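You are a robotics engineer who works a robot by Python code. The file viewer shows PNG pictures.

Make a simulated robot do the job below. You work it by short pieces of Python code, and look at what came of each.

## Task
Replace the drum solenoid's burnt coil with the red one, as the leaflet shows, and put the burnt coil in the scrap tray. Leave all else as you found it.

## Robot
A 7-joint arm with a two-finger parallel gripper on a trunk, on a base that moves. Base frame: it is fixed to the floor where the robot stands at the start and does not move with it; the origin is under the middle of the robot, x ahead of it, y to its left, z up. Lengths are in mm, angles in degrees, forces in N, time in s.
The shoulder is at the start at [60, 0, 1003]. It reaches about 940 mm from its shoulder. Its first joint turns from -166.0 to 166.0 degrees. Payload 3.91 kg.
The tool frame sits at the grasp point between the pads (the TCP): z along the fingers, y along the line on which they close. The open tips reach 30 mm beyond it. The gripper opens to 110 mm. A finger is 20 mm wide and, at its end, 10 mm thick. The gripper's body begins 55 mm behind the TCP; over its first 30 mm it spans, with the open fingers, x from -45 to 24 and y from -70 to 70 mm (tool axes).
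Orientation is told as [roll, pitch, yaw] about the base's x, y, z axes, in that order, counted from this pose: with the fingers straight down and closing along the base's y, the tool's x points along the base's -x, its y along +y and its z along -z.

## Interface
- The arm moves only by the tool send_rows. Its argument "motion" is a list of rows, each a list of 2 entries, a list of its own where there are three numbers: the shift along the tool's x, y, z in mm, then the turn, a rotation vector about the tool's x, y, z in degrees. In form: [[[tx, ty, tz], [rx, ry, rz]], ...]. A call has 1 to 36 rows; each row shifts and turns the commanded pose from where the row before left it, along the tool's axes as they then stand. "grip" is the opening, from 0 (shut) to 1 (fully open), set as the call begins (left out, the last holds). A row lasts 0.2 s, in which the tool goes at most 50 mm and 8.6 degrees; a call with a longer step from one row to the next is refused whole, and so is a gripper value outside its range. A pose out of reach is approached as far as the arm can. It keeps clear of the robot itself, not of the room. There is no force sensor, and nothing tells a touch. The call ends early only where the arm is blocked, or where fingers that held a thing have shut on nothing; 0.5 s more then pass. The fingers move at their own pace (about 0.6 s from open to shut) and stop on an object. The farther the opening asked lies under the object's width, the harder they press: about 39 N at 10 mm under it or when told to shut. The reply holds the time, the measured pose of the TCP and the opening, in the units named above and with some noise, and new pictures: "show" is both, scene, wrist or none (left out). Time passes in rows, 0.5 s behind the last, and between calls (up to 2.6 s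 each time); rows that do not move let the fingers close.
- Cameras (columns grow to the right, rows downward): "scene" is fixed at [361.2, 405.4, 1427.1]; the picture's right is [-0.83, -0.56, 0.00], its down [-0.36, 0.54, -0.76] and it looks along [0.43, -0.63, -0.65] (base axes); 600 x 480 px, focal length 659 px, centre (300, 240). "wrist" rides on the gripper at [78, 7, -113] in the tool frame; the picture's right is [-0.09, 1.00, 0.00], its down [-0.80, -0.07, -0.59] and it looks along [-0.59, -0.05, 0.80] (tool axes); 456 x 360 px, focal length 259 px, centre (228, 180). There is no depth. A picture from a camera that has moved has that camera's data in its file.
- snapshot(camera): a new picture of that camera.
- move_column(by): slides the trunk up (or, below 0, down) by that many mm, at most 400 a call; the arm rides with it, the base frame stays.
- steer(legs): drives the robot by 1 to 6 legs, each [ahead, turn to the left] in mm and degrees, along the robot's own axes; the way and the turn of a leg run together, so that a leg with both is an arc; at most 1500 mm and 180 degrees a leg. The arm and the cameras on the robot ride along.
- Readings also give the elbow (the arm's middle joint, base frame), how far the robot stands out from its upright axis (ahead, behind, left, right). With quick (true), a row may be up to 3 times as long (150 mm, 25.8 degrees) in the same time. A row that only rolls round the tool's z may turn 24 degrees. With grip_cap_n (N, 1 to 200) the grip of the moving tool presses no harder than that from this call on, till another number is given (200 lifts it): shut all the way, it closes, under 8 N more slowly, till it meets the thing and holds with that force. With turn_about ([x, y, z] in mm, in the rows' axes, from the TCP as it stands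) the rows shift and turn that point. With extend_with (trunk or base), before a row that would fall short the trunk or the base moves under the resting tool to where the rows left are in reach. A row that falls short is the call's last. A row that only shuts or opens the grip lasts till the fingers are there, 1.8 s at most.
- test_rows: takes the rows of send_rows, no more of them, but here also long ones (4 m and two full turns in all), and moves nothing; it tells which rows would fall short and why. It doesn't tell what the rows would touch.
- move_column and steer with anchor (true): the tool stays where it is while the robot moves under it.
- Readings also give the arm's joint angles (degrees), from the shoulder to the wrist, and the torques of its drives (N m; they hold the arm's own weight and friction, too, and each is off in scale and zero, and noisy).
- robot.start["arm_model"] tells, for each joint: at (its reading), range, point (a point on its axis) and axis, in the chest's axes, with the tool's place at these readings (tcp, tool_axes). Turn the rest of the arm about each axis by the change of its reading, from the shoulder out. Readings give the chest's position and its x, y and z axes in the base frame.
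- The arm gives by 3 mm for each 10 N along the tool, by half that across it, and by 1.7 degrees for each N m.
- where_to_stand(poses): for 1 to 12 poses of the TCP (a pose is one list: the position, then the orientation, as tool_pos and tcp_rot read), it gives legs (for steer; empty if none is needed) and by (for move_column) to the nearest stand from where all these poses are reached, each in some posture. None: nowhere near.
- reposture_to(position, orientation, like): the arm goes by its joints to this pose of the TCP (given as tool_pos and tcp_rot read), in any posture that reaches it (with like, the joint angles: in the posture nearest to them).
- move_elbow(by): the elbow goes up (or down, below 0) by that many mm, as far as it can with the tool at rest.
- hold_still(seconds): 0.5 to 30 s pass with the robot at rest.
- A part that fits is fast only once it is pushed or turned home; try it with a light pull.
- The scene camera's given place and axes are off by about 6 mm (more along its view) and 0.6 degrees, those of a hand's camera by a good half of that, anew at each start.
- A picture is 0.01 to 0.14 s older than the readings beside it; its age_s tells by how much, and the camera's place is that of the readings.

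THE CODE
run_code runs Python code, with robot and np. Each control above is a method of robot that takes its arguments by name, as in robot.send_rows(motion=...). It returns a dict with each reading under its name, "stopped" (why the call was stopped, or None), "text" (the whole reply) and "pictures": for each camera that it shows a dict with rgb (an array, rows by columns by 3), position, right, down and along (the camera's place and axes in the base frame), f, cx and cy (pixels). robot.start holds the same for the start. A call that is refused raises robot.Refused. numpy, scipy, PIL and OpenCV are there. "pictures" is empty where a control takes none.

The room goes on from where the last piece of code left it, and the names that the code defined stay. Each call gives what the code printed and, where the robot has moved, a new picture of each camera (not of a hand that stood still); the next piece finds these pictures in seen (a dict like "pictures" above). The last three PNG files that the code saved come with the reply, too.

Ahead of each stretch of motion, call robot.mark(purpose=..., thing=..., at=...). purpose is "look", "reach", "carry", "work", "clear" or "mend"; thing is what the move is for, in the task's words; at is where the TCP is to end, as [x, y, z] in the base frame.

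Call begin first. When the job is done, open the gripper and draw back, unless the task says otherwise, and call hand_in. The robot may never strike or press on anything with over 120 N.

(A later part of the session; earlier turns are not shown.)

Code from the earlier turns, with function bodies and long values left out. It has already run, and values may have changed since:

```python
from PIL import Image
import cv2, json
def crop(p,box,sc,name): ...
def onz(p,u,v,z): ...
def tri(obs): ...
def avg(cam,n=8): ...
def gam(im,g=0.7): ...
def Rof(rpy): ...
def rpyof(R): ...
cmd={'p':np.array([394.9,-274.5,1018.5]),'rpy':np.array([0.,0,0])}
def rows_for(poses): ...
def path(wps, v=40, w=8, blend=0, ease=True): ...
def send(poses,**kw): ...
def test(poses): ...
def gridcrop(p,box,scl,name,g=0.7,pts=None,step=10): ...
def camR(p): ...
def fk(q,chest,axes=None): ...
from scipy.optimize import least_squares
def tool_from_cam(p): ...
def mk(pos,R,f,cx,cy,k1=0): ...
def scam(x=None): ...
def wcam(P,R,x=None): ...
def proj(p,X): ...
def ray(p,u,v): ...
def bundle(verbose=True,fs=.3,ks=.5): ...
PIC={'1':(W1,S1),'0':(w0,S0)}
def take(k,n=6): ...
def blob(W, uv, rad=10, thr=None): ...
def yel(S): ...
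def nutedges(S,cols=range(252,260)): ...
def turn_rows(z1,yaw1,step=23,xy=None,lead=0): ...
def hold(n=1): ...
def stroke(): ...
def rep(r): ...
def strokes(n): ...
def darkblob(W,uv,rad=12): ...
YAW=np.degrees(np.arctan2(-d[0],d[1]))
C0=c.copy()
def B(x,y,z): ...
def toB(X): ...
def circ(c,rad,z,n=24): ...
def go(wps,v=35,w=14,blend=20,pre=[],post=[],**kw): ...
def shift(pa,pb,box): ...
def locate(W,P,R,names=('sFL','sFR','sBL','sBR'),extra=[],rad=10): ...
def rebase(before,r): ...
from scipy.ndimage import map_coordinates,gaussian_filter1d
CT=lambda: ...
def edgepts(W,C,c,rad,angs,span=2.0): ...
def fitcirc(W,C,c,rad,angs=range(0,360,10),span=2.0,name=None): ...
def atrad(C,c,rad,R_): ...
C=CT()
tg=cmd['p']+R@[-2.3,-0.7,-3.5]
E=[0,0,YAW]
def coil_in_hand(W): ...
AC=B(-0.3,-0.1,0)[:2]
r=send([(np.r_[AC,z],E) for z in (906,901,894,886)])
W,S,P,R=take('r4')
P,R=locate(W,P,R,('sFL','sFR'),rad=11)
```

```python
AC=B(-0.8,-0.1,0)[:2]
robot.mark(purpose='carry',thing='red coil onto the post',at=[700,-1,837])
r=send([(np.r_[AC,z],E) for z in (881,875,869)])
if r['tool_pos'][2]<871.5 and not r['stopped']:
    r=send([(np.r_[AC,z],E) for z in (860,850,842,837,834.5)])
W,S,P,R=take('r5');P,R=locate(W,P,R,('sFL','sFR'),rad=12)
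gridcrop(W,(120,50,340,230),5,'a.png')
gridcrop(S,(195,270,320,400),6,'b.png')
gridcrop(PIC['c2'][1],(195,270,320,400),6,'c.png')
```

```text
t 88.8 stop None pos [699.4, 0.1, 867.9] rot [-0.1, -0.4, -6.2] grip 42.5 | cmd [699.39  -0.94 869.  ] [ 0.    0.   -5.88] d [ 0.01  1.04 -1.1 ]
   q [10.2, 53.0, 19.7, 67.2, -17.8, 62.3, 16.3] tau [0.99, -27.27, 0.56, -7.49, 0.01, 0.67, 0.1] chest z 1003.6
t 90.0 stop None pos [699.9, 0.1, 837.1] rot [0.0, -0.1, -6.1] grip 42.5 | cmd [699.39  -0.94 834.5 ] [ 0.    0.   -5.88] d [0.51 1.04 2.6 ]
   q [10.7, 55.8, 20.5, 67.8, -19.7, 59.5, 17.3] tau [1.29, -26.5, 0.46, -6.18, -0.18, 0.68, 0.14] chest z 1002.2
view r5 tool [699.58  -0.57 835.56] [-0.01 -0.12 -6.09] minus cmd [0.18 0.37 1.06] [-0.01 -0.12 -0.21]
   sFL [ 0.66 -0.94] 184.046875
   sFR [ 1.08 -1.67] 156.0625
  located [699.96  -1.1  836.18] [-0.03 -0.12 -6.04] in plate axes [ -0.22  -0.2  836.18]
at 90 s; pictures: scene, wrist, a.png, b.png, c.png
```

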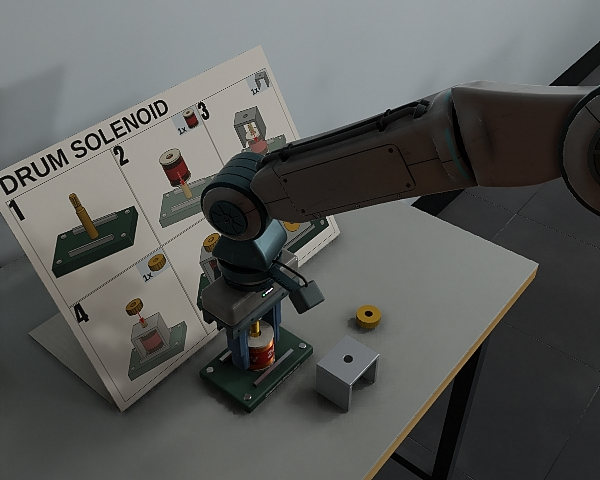

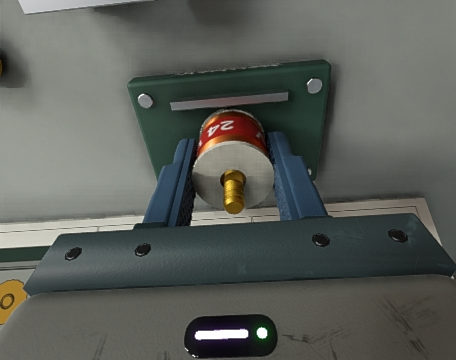

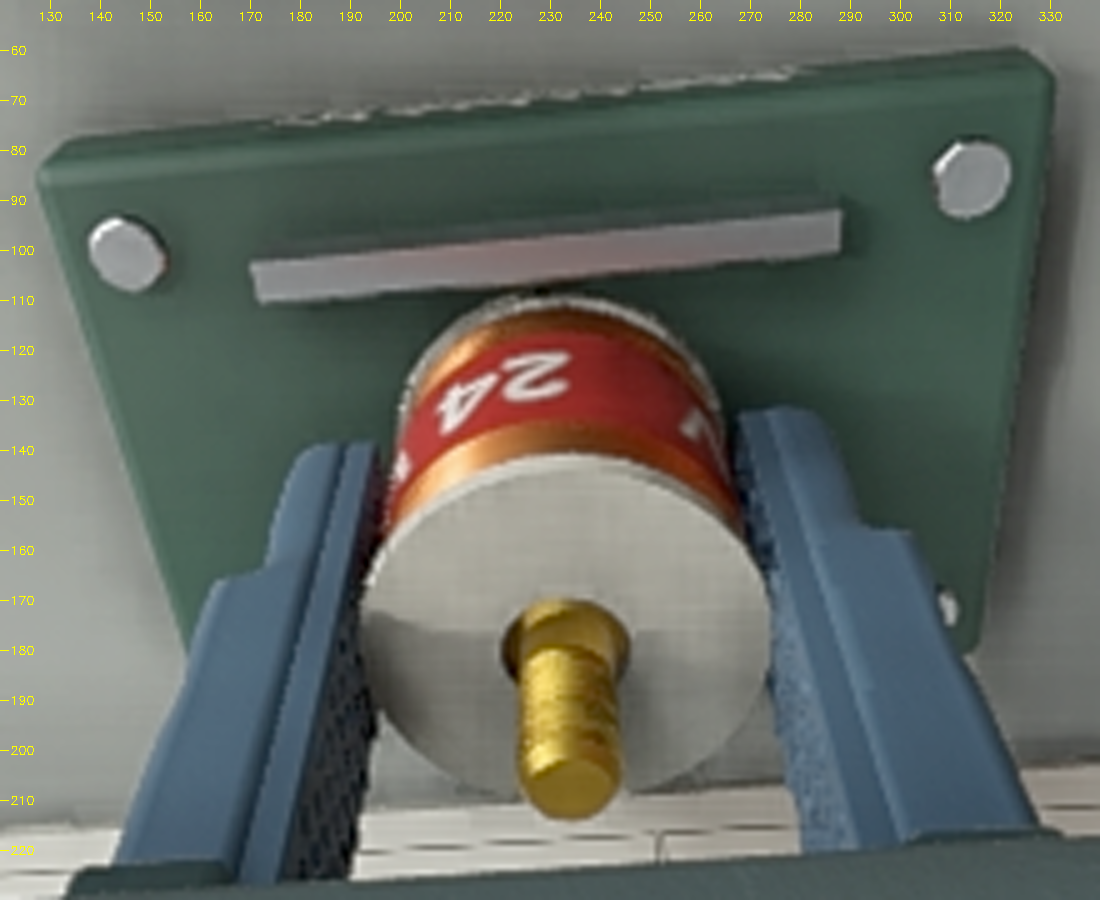

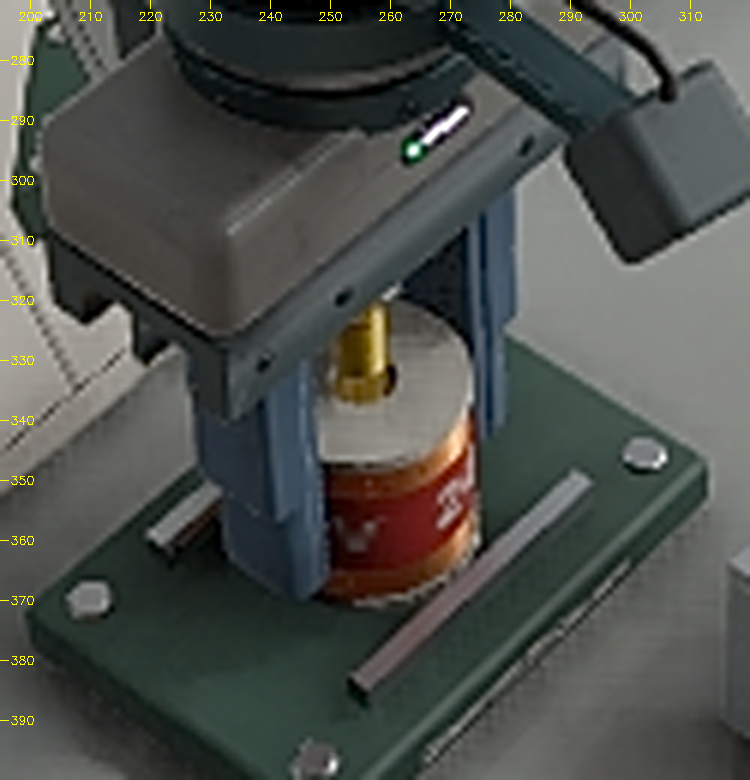

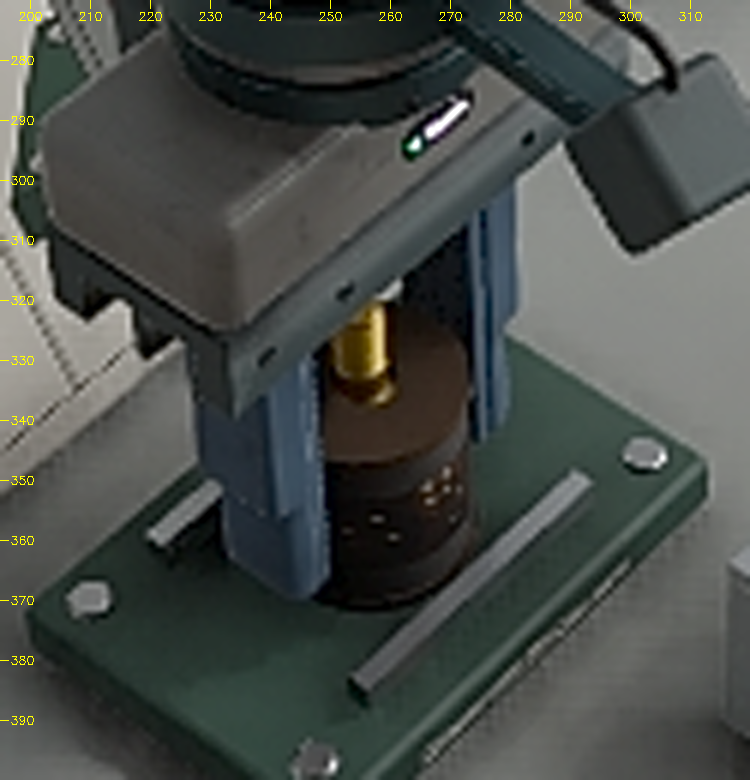

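```python
robot.mark(purpose='clear',thing='red coil',at=[700,-1,840])
AC=B(-0.4,-0.1,0)[:2]
r=send([(np.r_[AC,836.5],E),(np.r_[AC,837.5],E)],grip=0.70)
YP2=np.array([591.7,-35.3])
robot.mark(purpose='reach',thing='yoke',at=[592,-35,830])
r=go([(np.r_[AC,905],E),(np.r_[YP2,895],E),(np.r_[YP2,840],E)],v=32,w=8,blend=25,post=[(np.r_[YP2,829.8],E)])
W,S,P,R=take('k1')
def yoke_in_hand(W,z=2.5):
    C=CT();h=fitcirc(W,C,[0,0,z],5.9,span=2.5);print('yoke hole',h);return h
for k in ('y3','y4','y5','k1'): yoke_in_hand(PIC[k][0])
print(shift(PIC['y5'][0],W,(175,110,290,205)))
gridcrop(W,(120,50,340,230),5,'a.png')
gridcrop(PIC['y5'][0],(120,50,340,230),5,'b.png')
gridcrop(S,(195,290,370,440),6,'c.png',pts=[proj(scam(),X) for X in circ(C0,21.5,837.5)])
```

```text
t 91.2 stop None pos [701.6, -1.4, 837.4] rot [-0.3, 0.1, -6.1] grip 77.4 | cmd [699.79  -0.98 837.5 ] [ 0.    0.   -5.88] d [ 1.81 -0.42 -0.1 ]
   q [10.5, 55.9, 20.4, 67.2, -19.7, 60.4, 17.3] tau [0.18, -26.67, 1.16, -7.09, 0.03, 0.13, 0.15] chest z 1002.2
t 93.5 stop None pos [593.4, -34.0, 832.4] rot [-0.3, 0.1, -6.1] grip 77.4 | cmd [591.7 -35.3 829.8] [ 0.    0.   -5.88] d [1.7 1.3 2.6]
   q [17.8, 42.4, 20.4, 96.4, -19.8, 45.0, 17.7] tau [0.26, -21.89, 0.69, -5.53, 0.05, -0.06, 0.18] chest z 1002.4
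view k1 tool [592.03 -34.1  830.25] [-0.34  0.21 -6.2 ] minus cmd [0.33 1.2  0.45] [-0.34  0.21 -0.32]
yoke hole (array([-0.69,  0.1 ,  2.5 ]), np.float64(5.5211621154044765), np.float64(0.08768528647267049), 36)
yoke hole (array([-0.64,  0.08,  2.5 ]), np.float64(5.574613093608292), np.float64(0.07117689596505627), 36)
yoke hole (array([-0.9 ,  0.01,  2.5 ]), np.float64(5.573747743935825), np.float64(0.05134024053842534), 36)
yoke hole (array([-0.14, -0.68,  2.5 ]), np.float64(5.591316739660977), np.float64(0.07250299207281774), 36)
(array([-1.17, -1.01]), 0.9882737417554062)
at 93 s; pictures: scene, wrist, a.png, b.png, c.png
```

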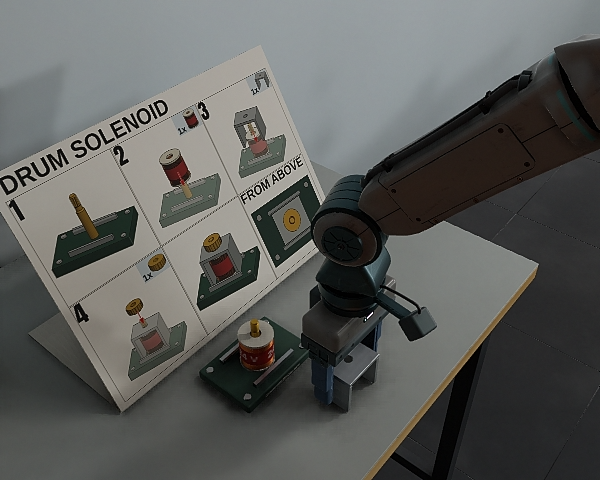

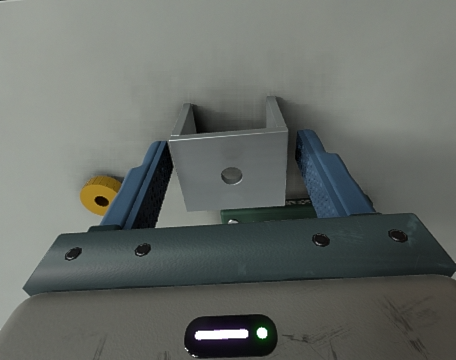

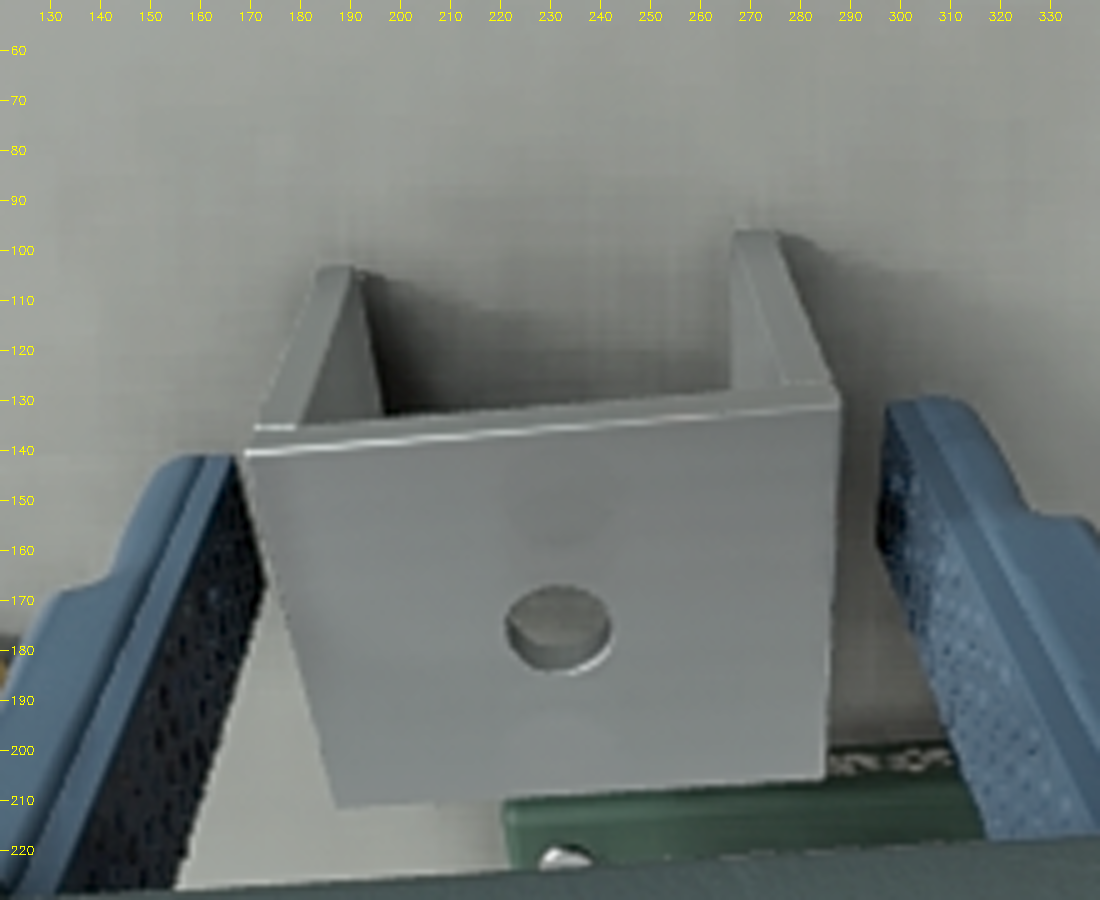

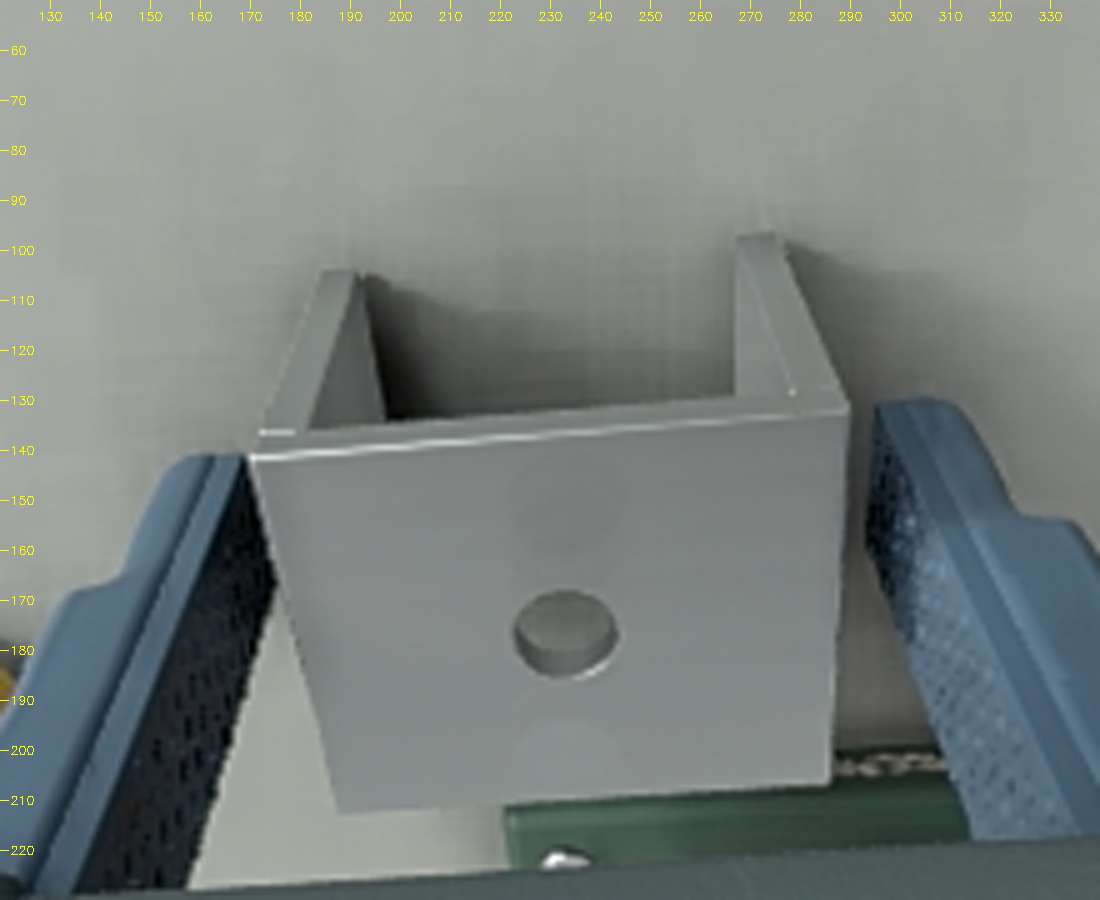

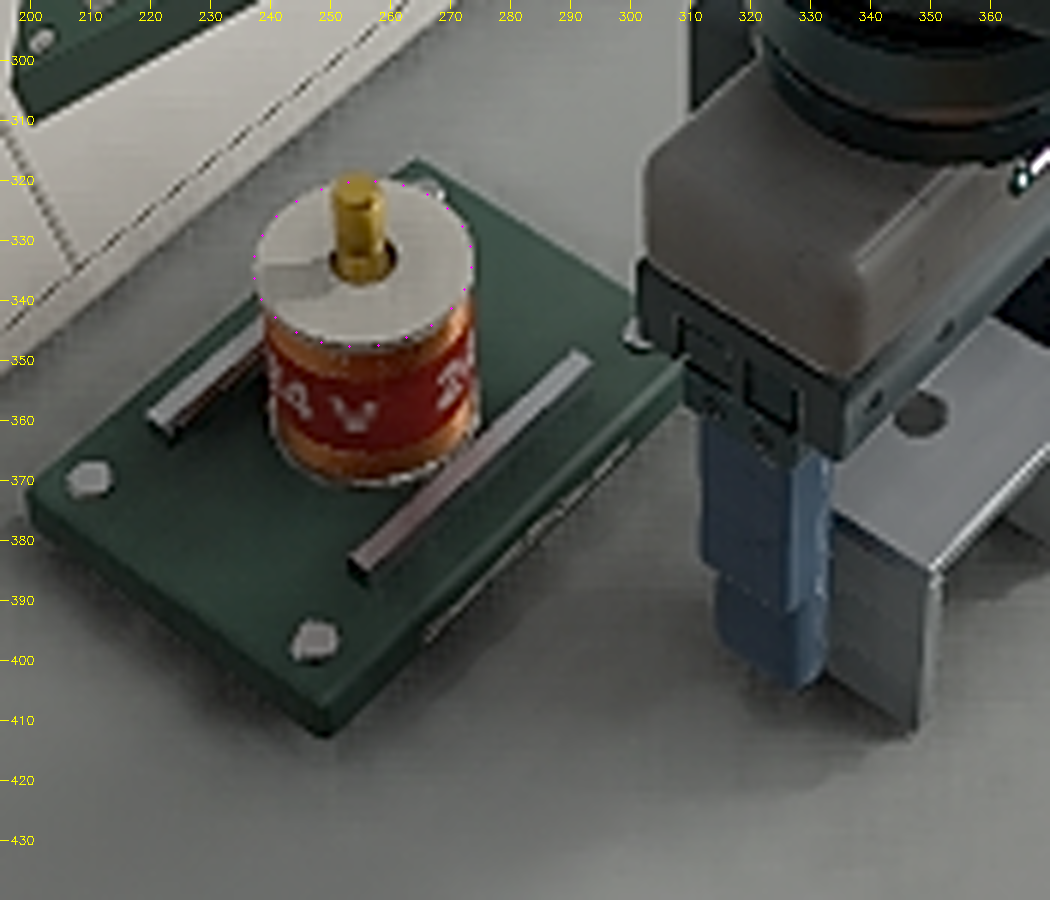

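```python
cmd['rpy']=cmd['rpy']+[-0.25,0.05,-0.25]
tg=cmd['p']+[-0.5,-0.7,-0.3]
r=send([(tg,E)]*3,grip=0)
W,S,P,R=take('k2');yoke_in_hand(W)
assert 55<r['grip_width']<60
AC=B(-0.8,0,0)[:2]
robot.mark(purpose='carry',thing='yoke',at=[700,-1,894])
r=go([(np.r_[tg[:2],915],E),(np.r_[AC,925],E),(np.r_[AC,895],E)],v=30,w=8,blend=25)
W,S,P,R=take('k3');P,R=locate(W,P,R,('sFL','sFR'),rad=11);yoke_in_hand(W)
gridcrop(W,(120,30,340,230),5,'a.png')
gridcrop(S,(195,250,320,400),6,'b.png')
```

```text
t 94.2 stop None pos [593.0, -34.5, 830.1] rot [0.0, -0.1, -5.6] grip 57.5 | cmd [591.2 -36.  829.5] [ 0.    0.   -5.88] d [1.8 1.5 0.6]
   q [18.1, 42.3, 20.5, 96.7, -19.8, 44.5, 17.3] tau [0.2, -20.24, 0.48, -5.63, -0.09, -0.17, 0.01] chest z 1002.4
view k2 tool [591.6  -34.31 831.03] [-0.15 -0.08 -5.61] minus cmd [0.4  1.69 1.53] [-0.15 -0.08  0.27]
yoke hole (array([-0.17, -0.1 ,  2.5 ]), np.float64(5.598383103750587), np.float64(0.06357272436175965), 36)
t 96.5 stop None pos [699.5, -0.4, 896.4] rot [0.0, 0.1, -5.5] grip 57.5 | cmd [699.4   -0.84 895.  ] [ 0.    0.   -5.88] d [0.1  0.44 1.4 ]
   q [10.5, 51.3, 20.6, 65.7, -17.5, 65.9, 15.5] tau [0.92, -27.88, 1.13, -7.62, 0.05, 0.07, 0.16] chest z 1002.4
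view k3 tool [699.     0.51 896.7 ] [-0.06  0.08 -5.61] minus cmd [-0.4   1.35  1.7 ] [-0.06  0.08  0.27]
   sFL [ 1.38 -0.7 ] 113.453125
   sFR [ 1.3  -1.13] 98.109375
  located [699.37  -0.49 896.86] [-0.09  0.07 -5.58] in plate axes [ -0.87   0.34 896.86]
yoke hole (array([-0.71, -0.39,  2.5 ]), np.float64(5.177223849782629), np.float64(0.18968652551862641), 32)
at 96 s; pictures: scene, wrist, a.png, b.png
```

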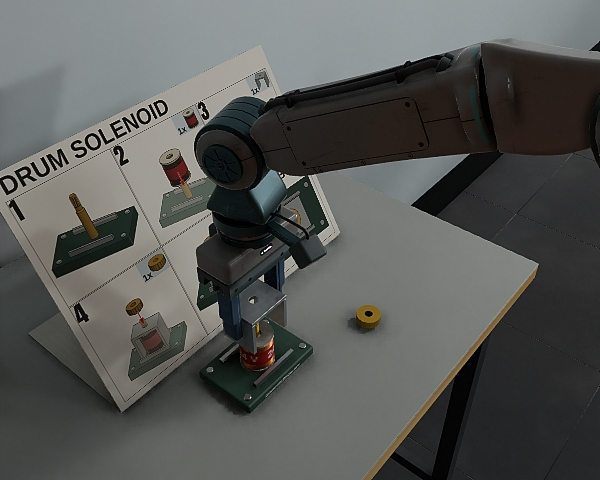

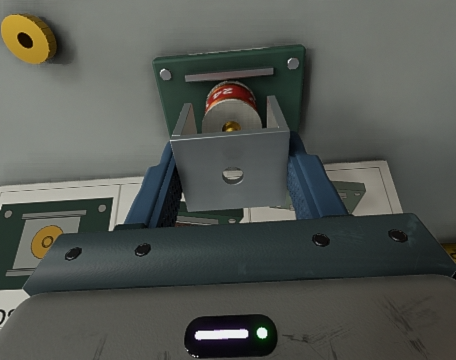

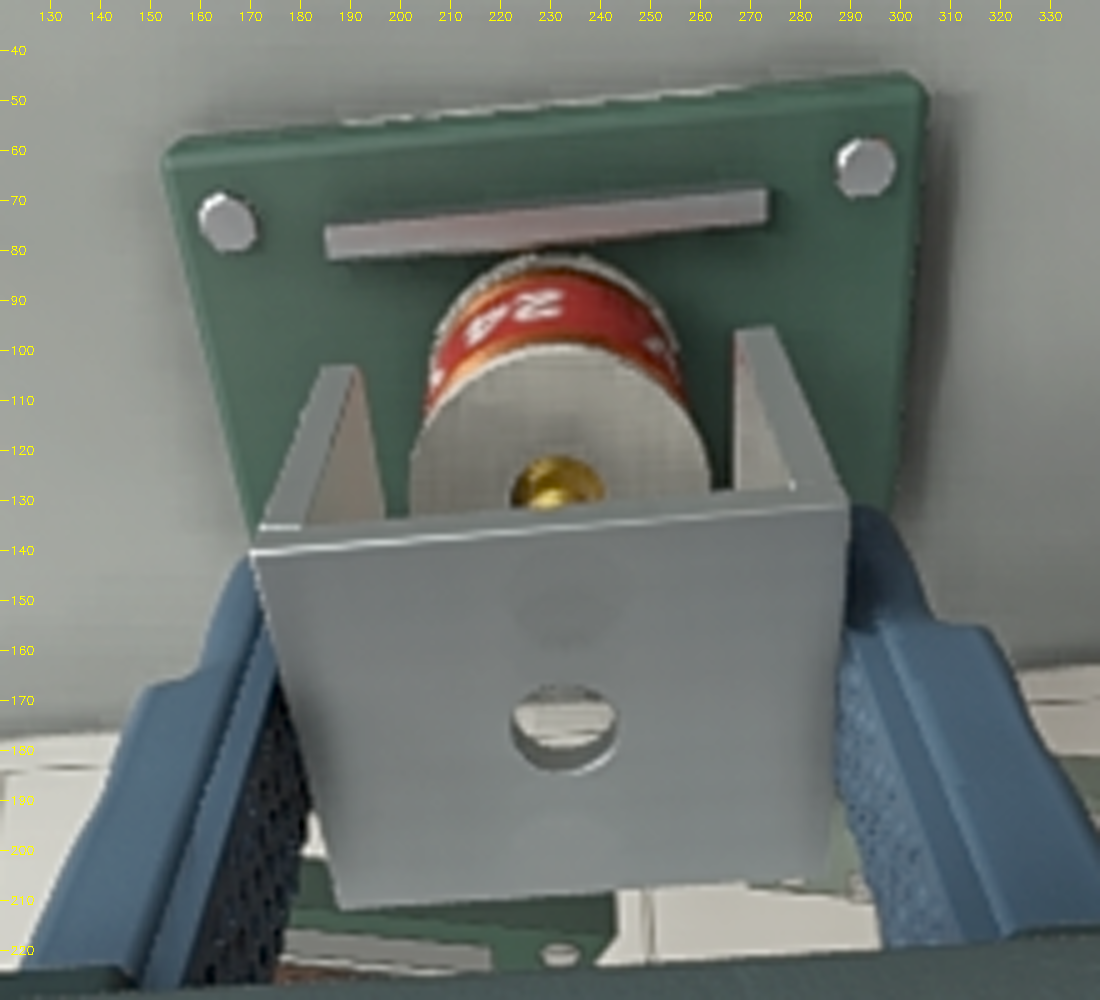

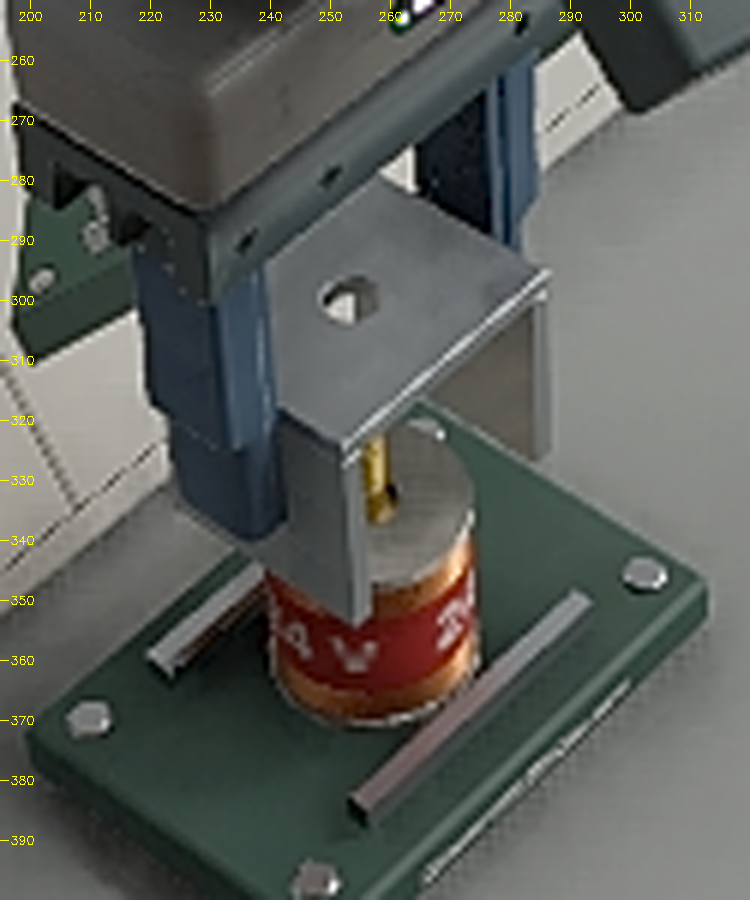

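```python
cmd['p']=P.copy();cmd['p'][2]-=0.3;cmd['rpy']=cmd['rpy']+[0,0,0.2]
AC=B(0.05,0.05,0)[:2]
robot.mark(purpose='carry',thing='yoke onto the post',at=[700,-1,868])
r=send([(np.r_[AC,z],E) for z in (888,877,868)])
W,S,P,R=take('k4');P,R=locate(W,P,R,('sFL','sFR'),rad=11)
gridcrop(W,(120,50,340,230),5,'a.png')
```

```text
t 97.5 stop None pos [701.9, -0.8, 866.7] rot [0.0, 0.0, -6.0] grip 57.5 | cmd [700.25  -0.88 868.  ] [ 0.    0.   -5.88] d [ 1.65  0.08 -1.3 ]
   q [10.2, 53.5, 19.8, 66.6, -17.8, 62.8, 16.2] tau [0.72, -28.22, 1.2, -7.51, 0.06, 0.06, 0.09] chest z 1002.4
view k4 tool [699.83   0.   866.98] [-0.06 -0.05 -6.12] minus cmd [-0.43  0.88 -1.02] [-0.06 -0.05 -0.24]
   sFL [ 1.01 -0.75] 141.328125
   sFR [ 0.66 -1.37] 122.171875
  located [700.32  -0.59 867.06] [-0.08 -0.06 -6.07] in plate axes [  0.08   0.34 867.06]
at 97 s; pictures: scene, wrist, a.png
```

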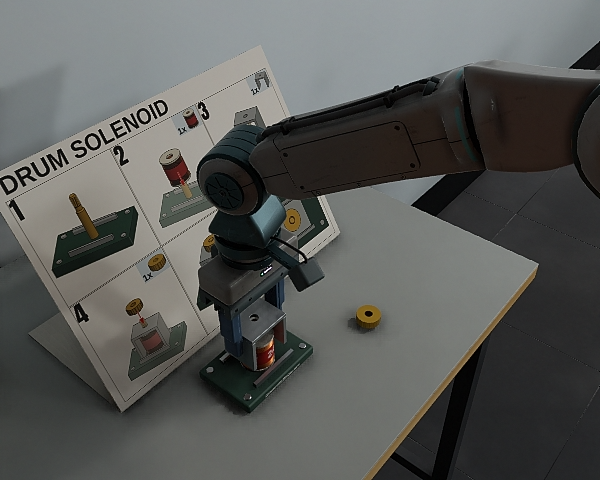

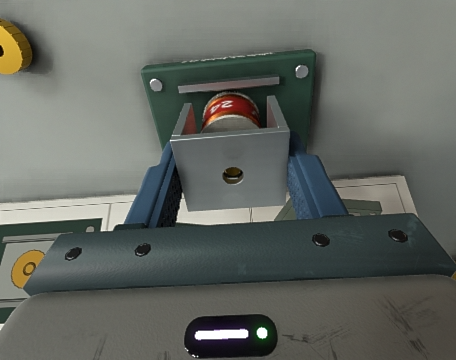

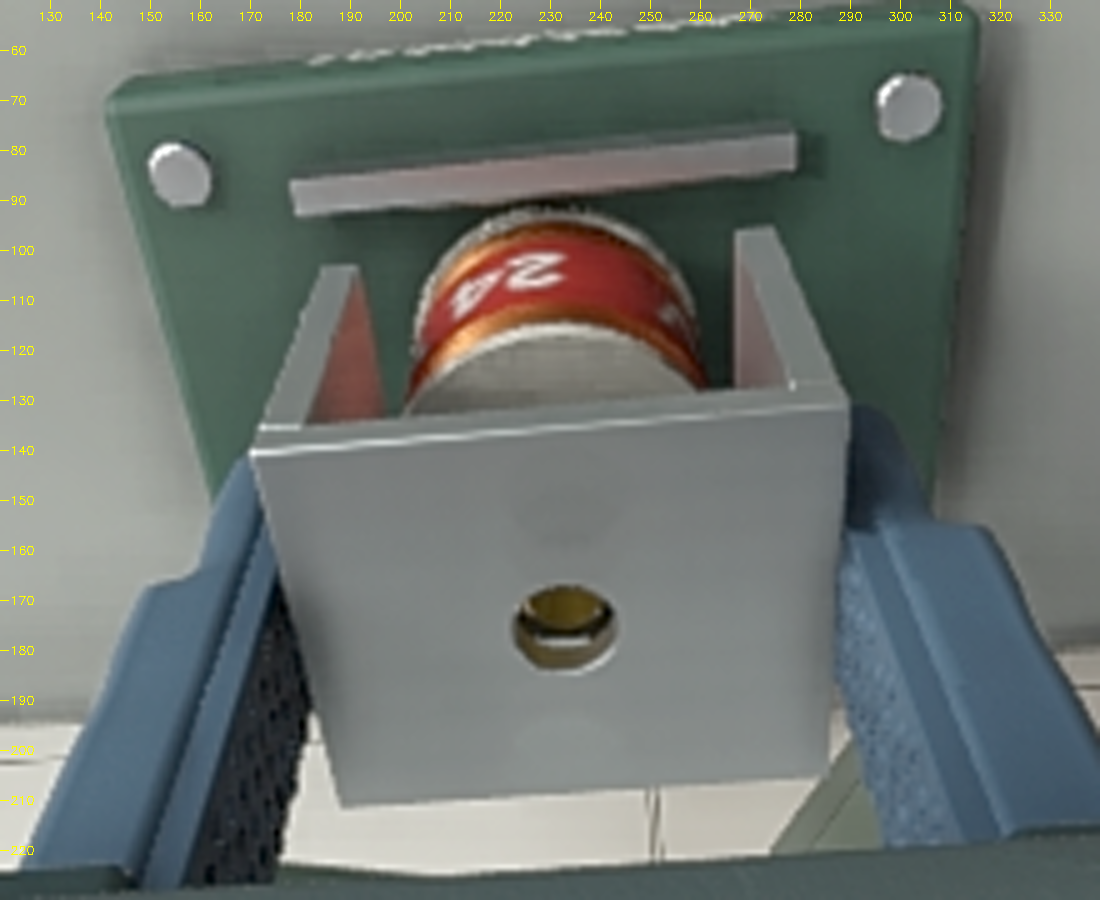

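```python
robot.mark(purpose='carry',thing='yoke onto the post',at=[700,-1,845])
AC=B(0.1,-0.1,0)[:2]
r=send([(np.r_[AC,z],E) for z in (864,860,856)])
if r['tool_pos'][2]<858.5 and not r['stopped']:
    r=send([(np.r_[AC,z],E) for z in (851,846,842.5)])
W,S,P,R=take('k5');P,R=locate(W,P,R,('sFL','sFR'),rad=12)
gridcrop(W,(120,50,340,230),5,'a.png')
Image.fromarray(np.hstack([cv2.resize(gam(PIC[k][1]['rgb'])[300:400,215:305],None,fx=7,fy=7,interpolation=cv2.INTER_CUBIC) for k in ('y2','k5')])).save('b.png')
```

```text
t 98.4 stop None pos [700.5, -1.5, 854.6] rot [0.0, 0.0, -6.0] grip 57.5 | cmd [700.29  -1.03 856.  ] [ 0.    0.   -5.88] d [ 0.21 -0.47 -1.4 ]
   q [10.0, 54.4, 19.5, 66.7, -18.0, 61.6, 16.3] tau [0.36, -28.17, 0.88, -7.37, -0.01, 0.02, 0.2] chest z 1002.4
t 99.3 stop None pos [701.0, -1.8, 844.5] rot [0.0, 0.1, -6.0] grip 57.5 | cmd [700.29  -1.03 842.5 ] [ 0.    0.   -5.88] d [ 0.71 -0.77  2.  ]
   q [10.8, 55.5, 20.8, 67.0, -19.7, 60.9, 17.2] tau [0.95, -23.33, -0.31, -5.44, -0.24, -0.05, 0.18] chest z 1003.1
view k5 tool [699.75  -1.14 844.49] [-0.08  0.09 -6.14] minus cmd [-0.54 -0.11  1.99] [-0.08  0.09 -0.26]
   sFL [ 0.42 -1.03] 171.6875
   sFR [ 0.43 -1.59] 148.5625
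  located [700.31  -1.47 844.83] [-0.1   0.08 -6.1 ] in plate axes [  0.17  -0.53 844.83]
at 99 s; pictures: scene, wrist, a.png, b.png
```

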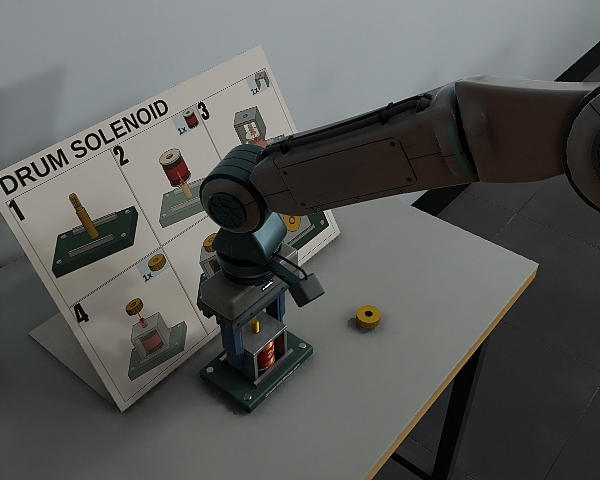

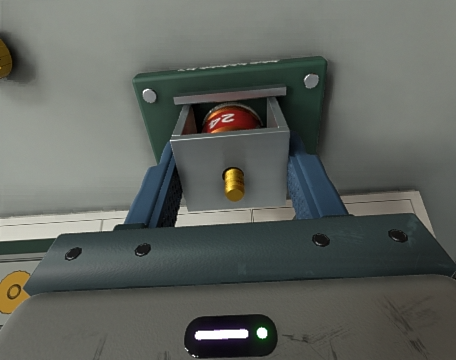

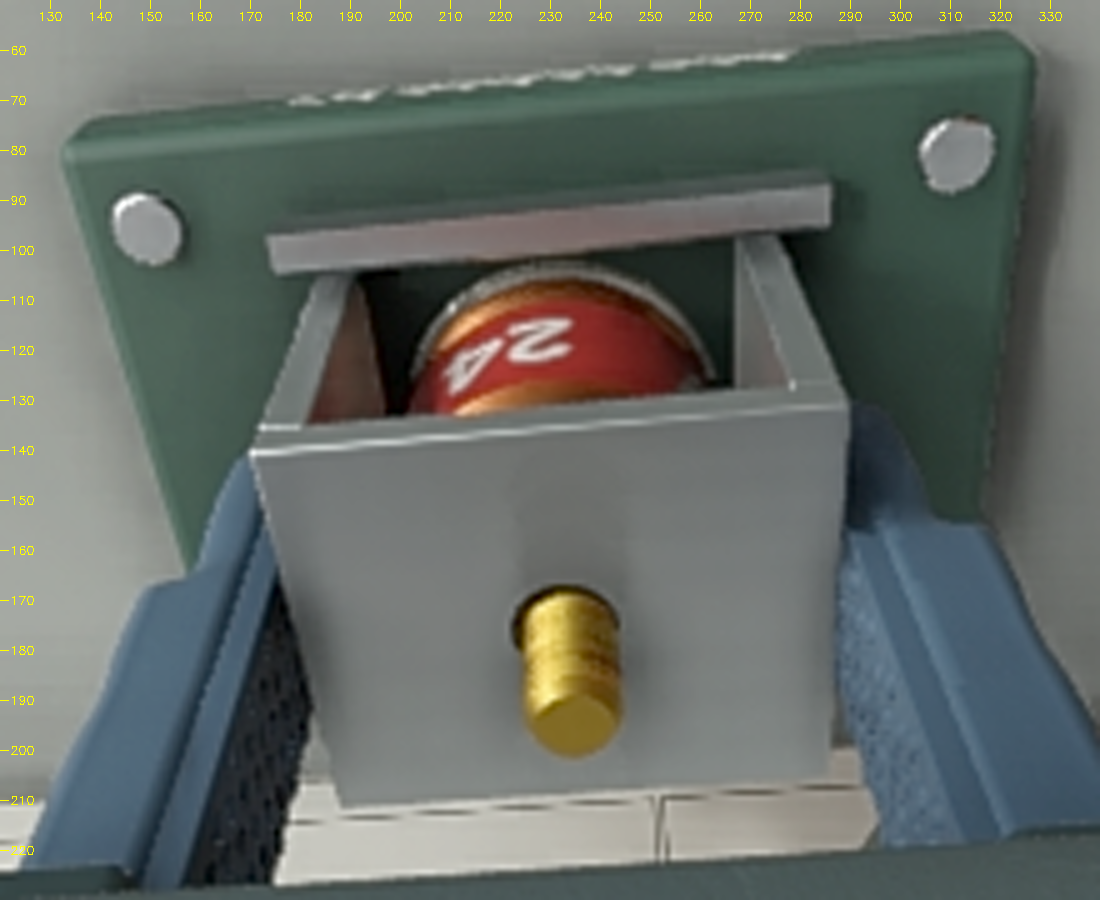

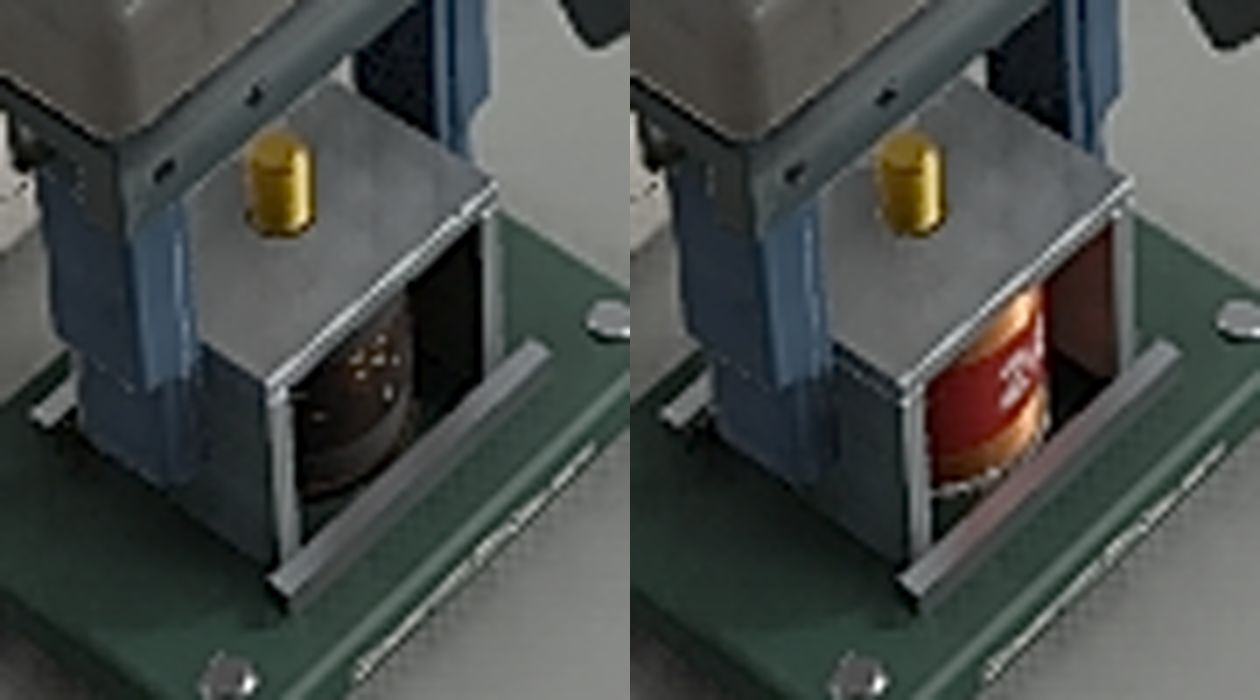

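```python
robot.mark(purpose='clear',thing='yoke',at=[700,-1,850])
AC=B(0.1,0.1,0)[:2]
r=send([(np.r_[AC,845],E),(np.r_[AC,846],E)],grip=0.68)
NP2=np.array([621.7,-140.6])
robot.mark(purpose='reach',thing='knurled nut',at=[622,-141,811])
r=go([(np.r_[AC,908],E),(np.r_[NP2,885],[0,0,80]),(np.r_[NP2,822],[0,0,90])],v=32,w=8.4,blend=15,post=[(np.r_[NP2,813],[0,0,90])])
W,S,P,R=take('m1')
def nut_in_hand(W,z=18.0):
    C=CT();uv,a=darkblob(W,(233,160),16);c0=onz(C,*uv,z);h=fitcirc(W,C,c0,5.4);f=fitcirc(W,C,c0,16,range(110,251,8));print('nut hole',h,'rim',f);return h[0]
for k in ('12','n1'): nut_in_hand(PIC[k][0])
zt=(P[2]+r['tool_pos'][2])/2-810.7+18;c=nut_in_hand(W,zt)
gridcrop(W,(160,80,310,220),6,'a.png')
Image.fromarray(np.hstack([cv2.resize(gam(PIC[k][1]['rgb'])[300:400,215:305],None,fx=7,fy=7,interpolation=cv2.INTER_CUBIC) for k in ('n2','m1')])).save('b.png')
```

```text
t 100.0 stop None pos [701.0, -2.3, 844.2] rot [-0.1, 0.1, -6.0] grip 74.4 | cmd [700.31  -0.83 846.  ] [ 0.    0.   -5.88] d [ 0.69 -1.47 -1.8 ]
   q [10.8, 55.5, 20.8, 67.1, -19.7, 60.9, 17.2] tau [0.7, -26.96, 1.77, -6.76, 0.12, -0.04, 0.11] chest z 1002.8
t 103.6 stop None pos [622.7, -141.0, 811.2] rot [0.0, -0.2, 89.6] grip 74.4 | cmd [ 621.7 -140.6  813. ] [ 0.  0. 90.] d [ 1.  -0.4 -1.8]
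   q [37.7, 54.7, 38.5, 85.4, -38.7, 53.8, -77.5] tau [-0.01, -23.13, 3.26, -5.48, -0.04, -0.07, 0.17] chest z 1003.0
view m1 tool [ 622.77 -141.76  810.95] [ 0.04 -0.4  89.6 ] minus cmd [ 1.07 -1.16 -2.05] [ 0.04 -0.4  -0.4 ]
nut hole (array([-0.69,  0.05, 18.  ]), np.float64(5.2399963031551176), np.float64(0.051058944449178245), 36) rim (array([-0.15, -0.04, 18.  ]), np.float64(16.144199425607496), np.float64(0.07960401303184206), 18)
nut hole (array([-0.71,  0.03, 18.  ]), np.float64(5.299090447984335), np.float64(0.04874283487825304), 36) rim (array([ 0.94, -0.23, 18.  ]), np.float64(17.264807924776417), np.float64(0.2516853780881334), 18)
nut hole (array([-1.13,  0.48, 18.37]), np.float64(5.346455185739516), np.float64(0.047890098442889606), 36) rim (array([-0.98,  0.37, 18.37]), np.float64(16.00005861466593), np.float64(0.06016331896143079), 18)
at 104 s; pictures: scene, wrist, a.png, b.png
```

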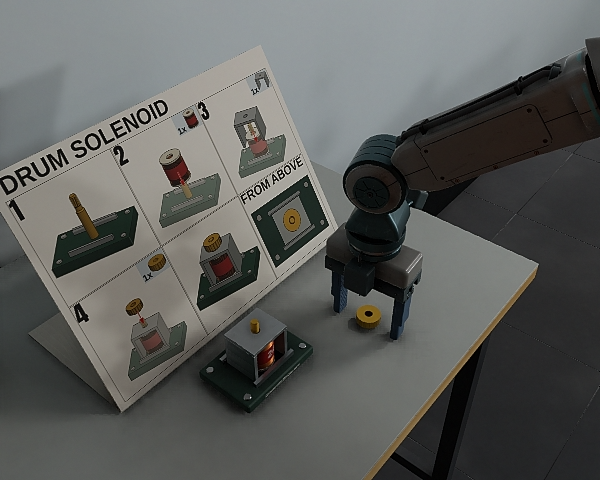

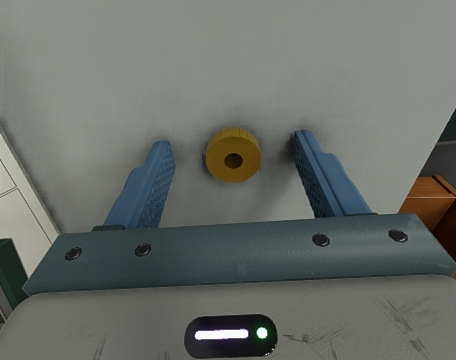

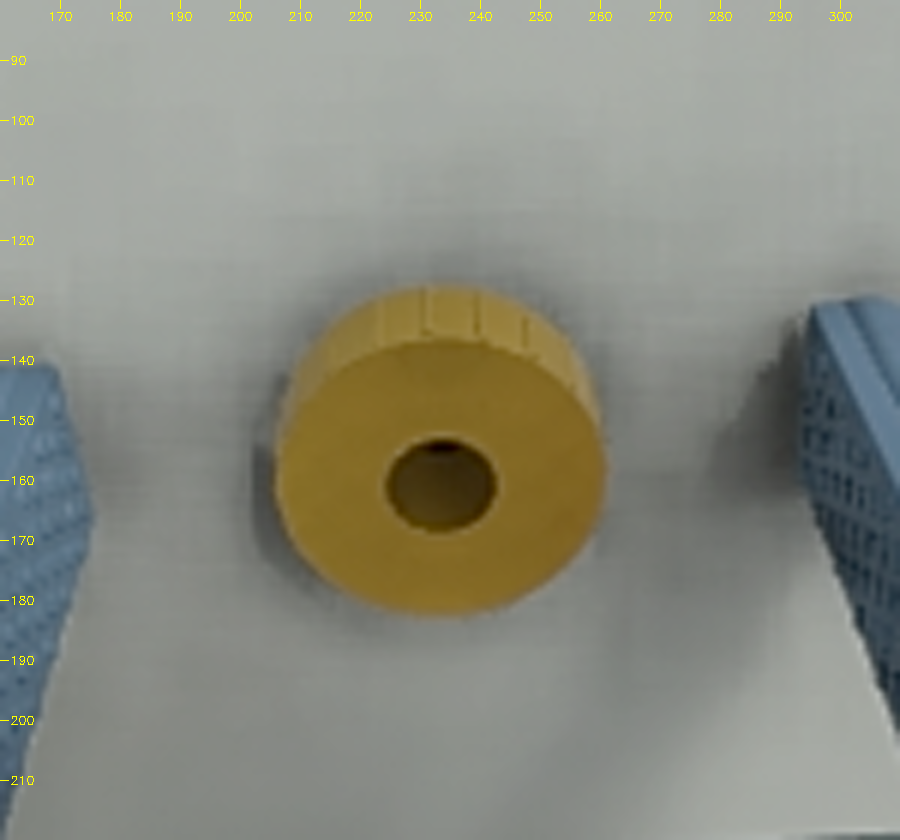

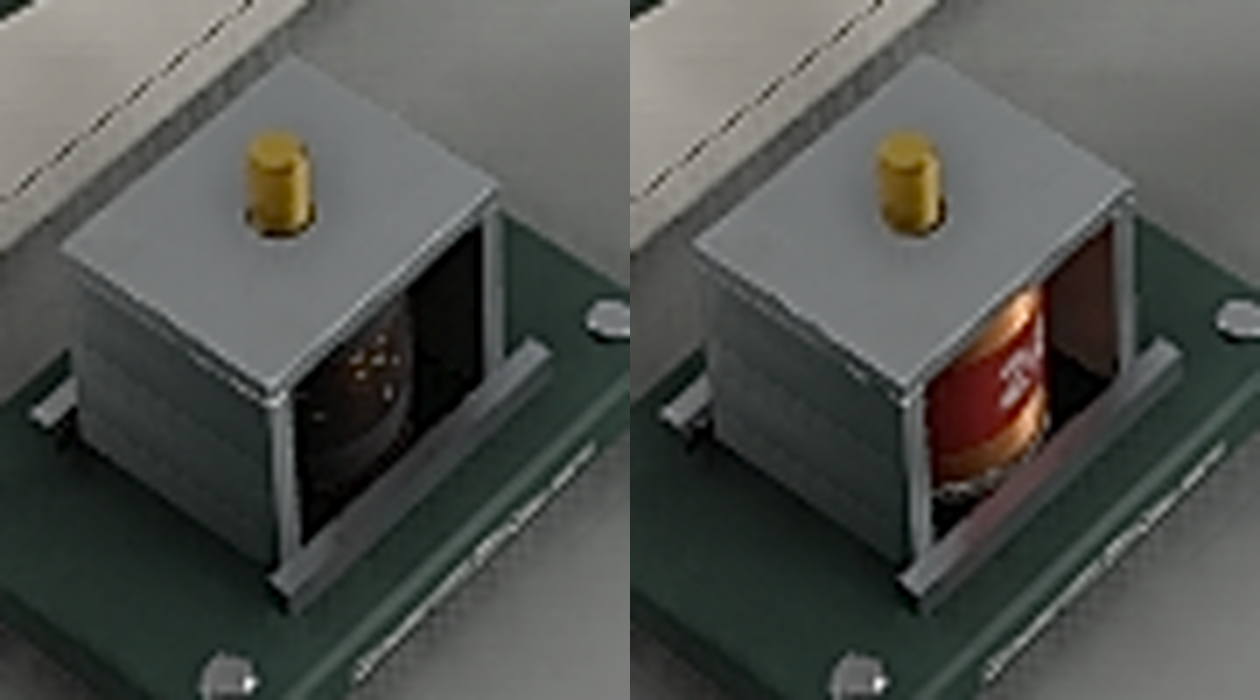

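```python
tg=cmd['p']+[-0.4,0.5,0]
r=send([(tg,[0,0,90])]*3,grip=0)
W,S,P,R=take('m2');nut_in_hand(W)
assert 28<r['grip_width']<34
print('ref 12');REF12=locate(PIC['12'][0],*tool_from_cam(PIC['12'][0]),('sFL','sBL','sBR'),rad=10)
print('ref 11');REF11=locate(PIC['11'][0],*tool_from_cam(PIC['11'][0]),('sFL','sBL','sBR'),rad=10);nut_in_hand(PIC['11'][0])
AN=C0[:2].copy();E2=[0,0,190]
robot.mark(purpose='carry',thing='knurled nut',at=[700,-1,895])
r=go([(np.r_[tg[:2],905],[0,0,110]),(np.r_[AN,918],[0,0,188]),(np.r_[AN,896.5],E2)],v=30,w=8.4,blend=20)
W,S,P,R=take('m3');P,R=locate(W,P,R,('sFL','sBL','sBR'),rad=10);nut_in_hand(W)
gridcrop(W,(140,30,340,220),5,'a.png')
gridcrop(S,(215,270,305,380),7,'b.png')
```

```text
t 104.7 stop None pos [623.1, -139.8, 811.2] rot [0.0, -0.2, 89.6] grip 29.6 | cmd [ 621.3 -140.1  813. ] [ 0.  0. 90.] d [ 1.8  0.3 -1.8]
   q [37.6, 54.6, 38.5, 85.6, -38.7, 53.8, -77.4] tau [0.55, -24.3, 3.31, -5.78, 0.1, 0.07, 0.07] chest z 1003.0
view m2 tool [ 623.21 -141.32  810.34] [ 0.03 -0.11 89.74] minus cmd [ 1.91 -1.22 -2.66] [ 0.03 -0.11 -0.26]
nut hole (array([-0.13, -0.  , 18.  ]), np.float64(5.321437663420676), np.float64(0.04920347683425952), 36) rim (array([ 1.27, -0.03, 18.  ]), np.float64(17.00791198511385), np.float64(0.16303050998701707), 17)
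ref 12
   sFL [-0.44  0.5 ] 78.125
   sBL [-0.85  0.46] 119.25
   sBR [-0.23  0.33] 84.078125
  located [700.49  -0.73 886.24] [   0.06   -0.1  -169.69] in plate axes [  0.27   0.22 886.24]
ref 11
   sFL [ 2.19 -0.41] 69.75
   sBL [ 1.87 -0.49] 127.59375
   sBR [ 2.33 -1.21] 94.890625
  located [700.86  -0.6  881.19] [  -0.07   -0.27 -169.65] in plate axes [  0.63   0.39 881.19]
nut hole (array([-0.78,  0.04, 18.  ]), np.float64(5.274545472544769), np.float64(0.06273266889397755), 36) rim (array([-0.19, -0.03, 18.  ]), np.float64(16.20982662886604), np.float64(0.09880717524096028), 18)
t 108.0 stop None pos [699.3, 0.1, 895.0] rot [-0.3, 0.1, -170.2] grip 29.6 | cmd [700.2   -0.92 896.5 ] [  0.   0. 190.] d [-0.9   1.02 -1.5 ]
   q [26.6, 63.0, 58.9, 65.6, -51.5, 76.5, -163.4] tau [0.77, -26.77, 5.98, -4.65, 0.03, -0.09, 0.12] chest z 1002.8
view m3 tool [700.98  -0.41 893.85] [  -0.21    0.13 -170.14] minus cmd [ 0.78  0.52 -2.65] [  -0.21    0.13 -360.14]
   sFL [ 0.51 -0.54] 72.578125
   sBL [ 0.55 -0.48] 120.765625
   sBR [ 0.65 -0.04] 82.875
  located [700.74  -0.05 893.93] [  -0.24    0.12 -170.11] in plate axes [  0.44   0.93 893.93]
nut hole (array([-0.08,  0.03, 18.  ]), np.float64(5.285767947205433), np.float64(0.06251840015059873), 36) rim (array([ 0.41, -0.09, 18.  ]), np.float64(16.08116706564889), np.float64(0.05572863260916172), 18)
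at 108 s; pictures: scene, wrist, a.png, b.png
```

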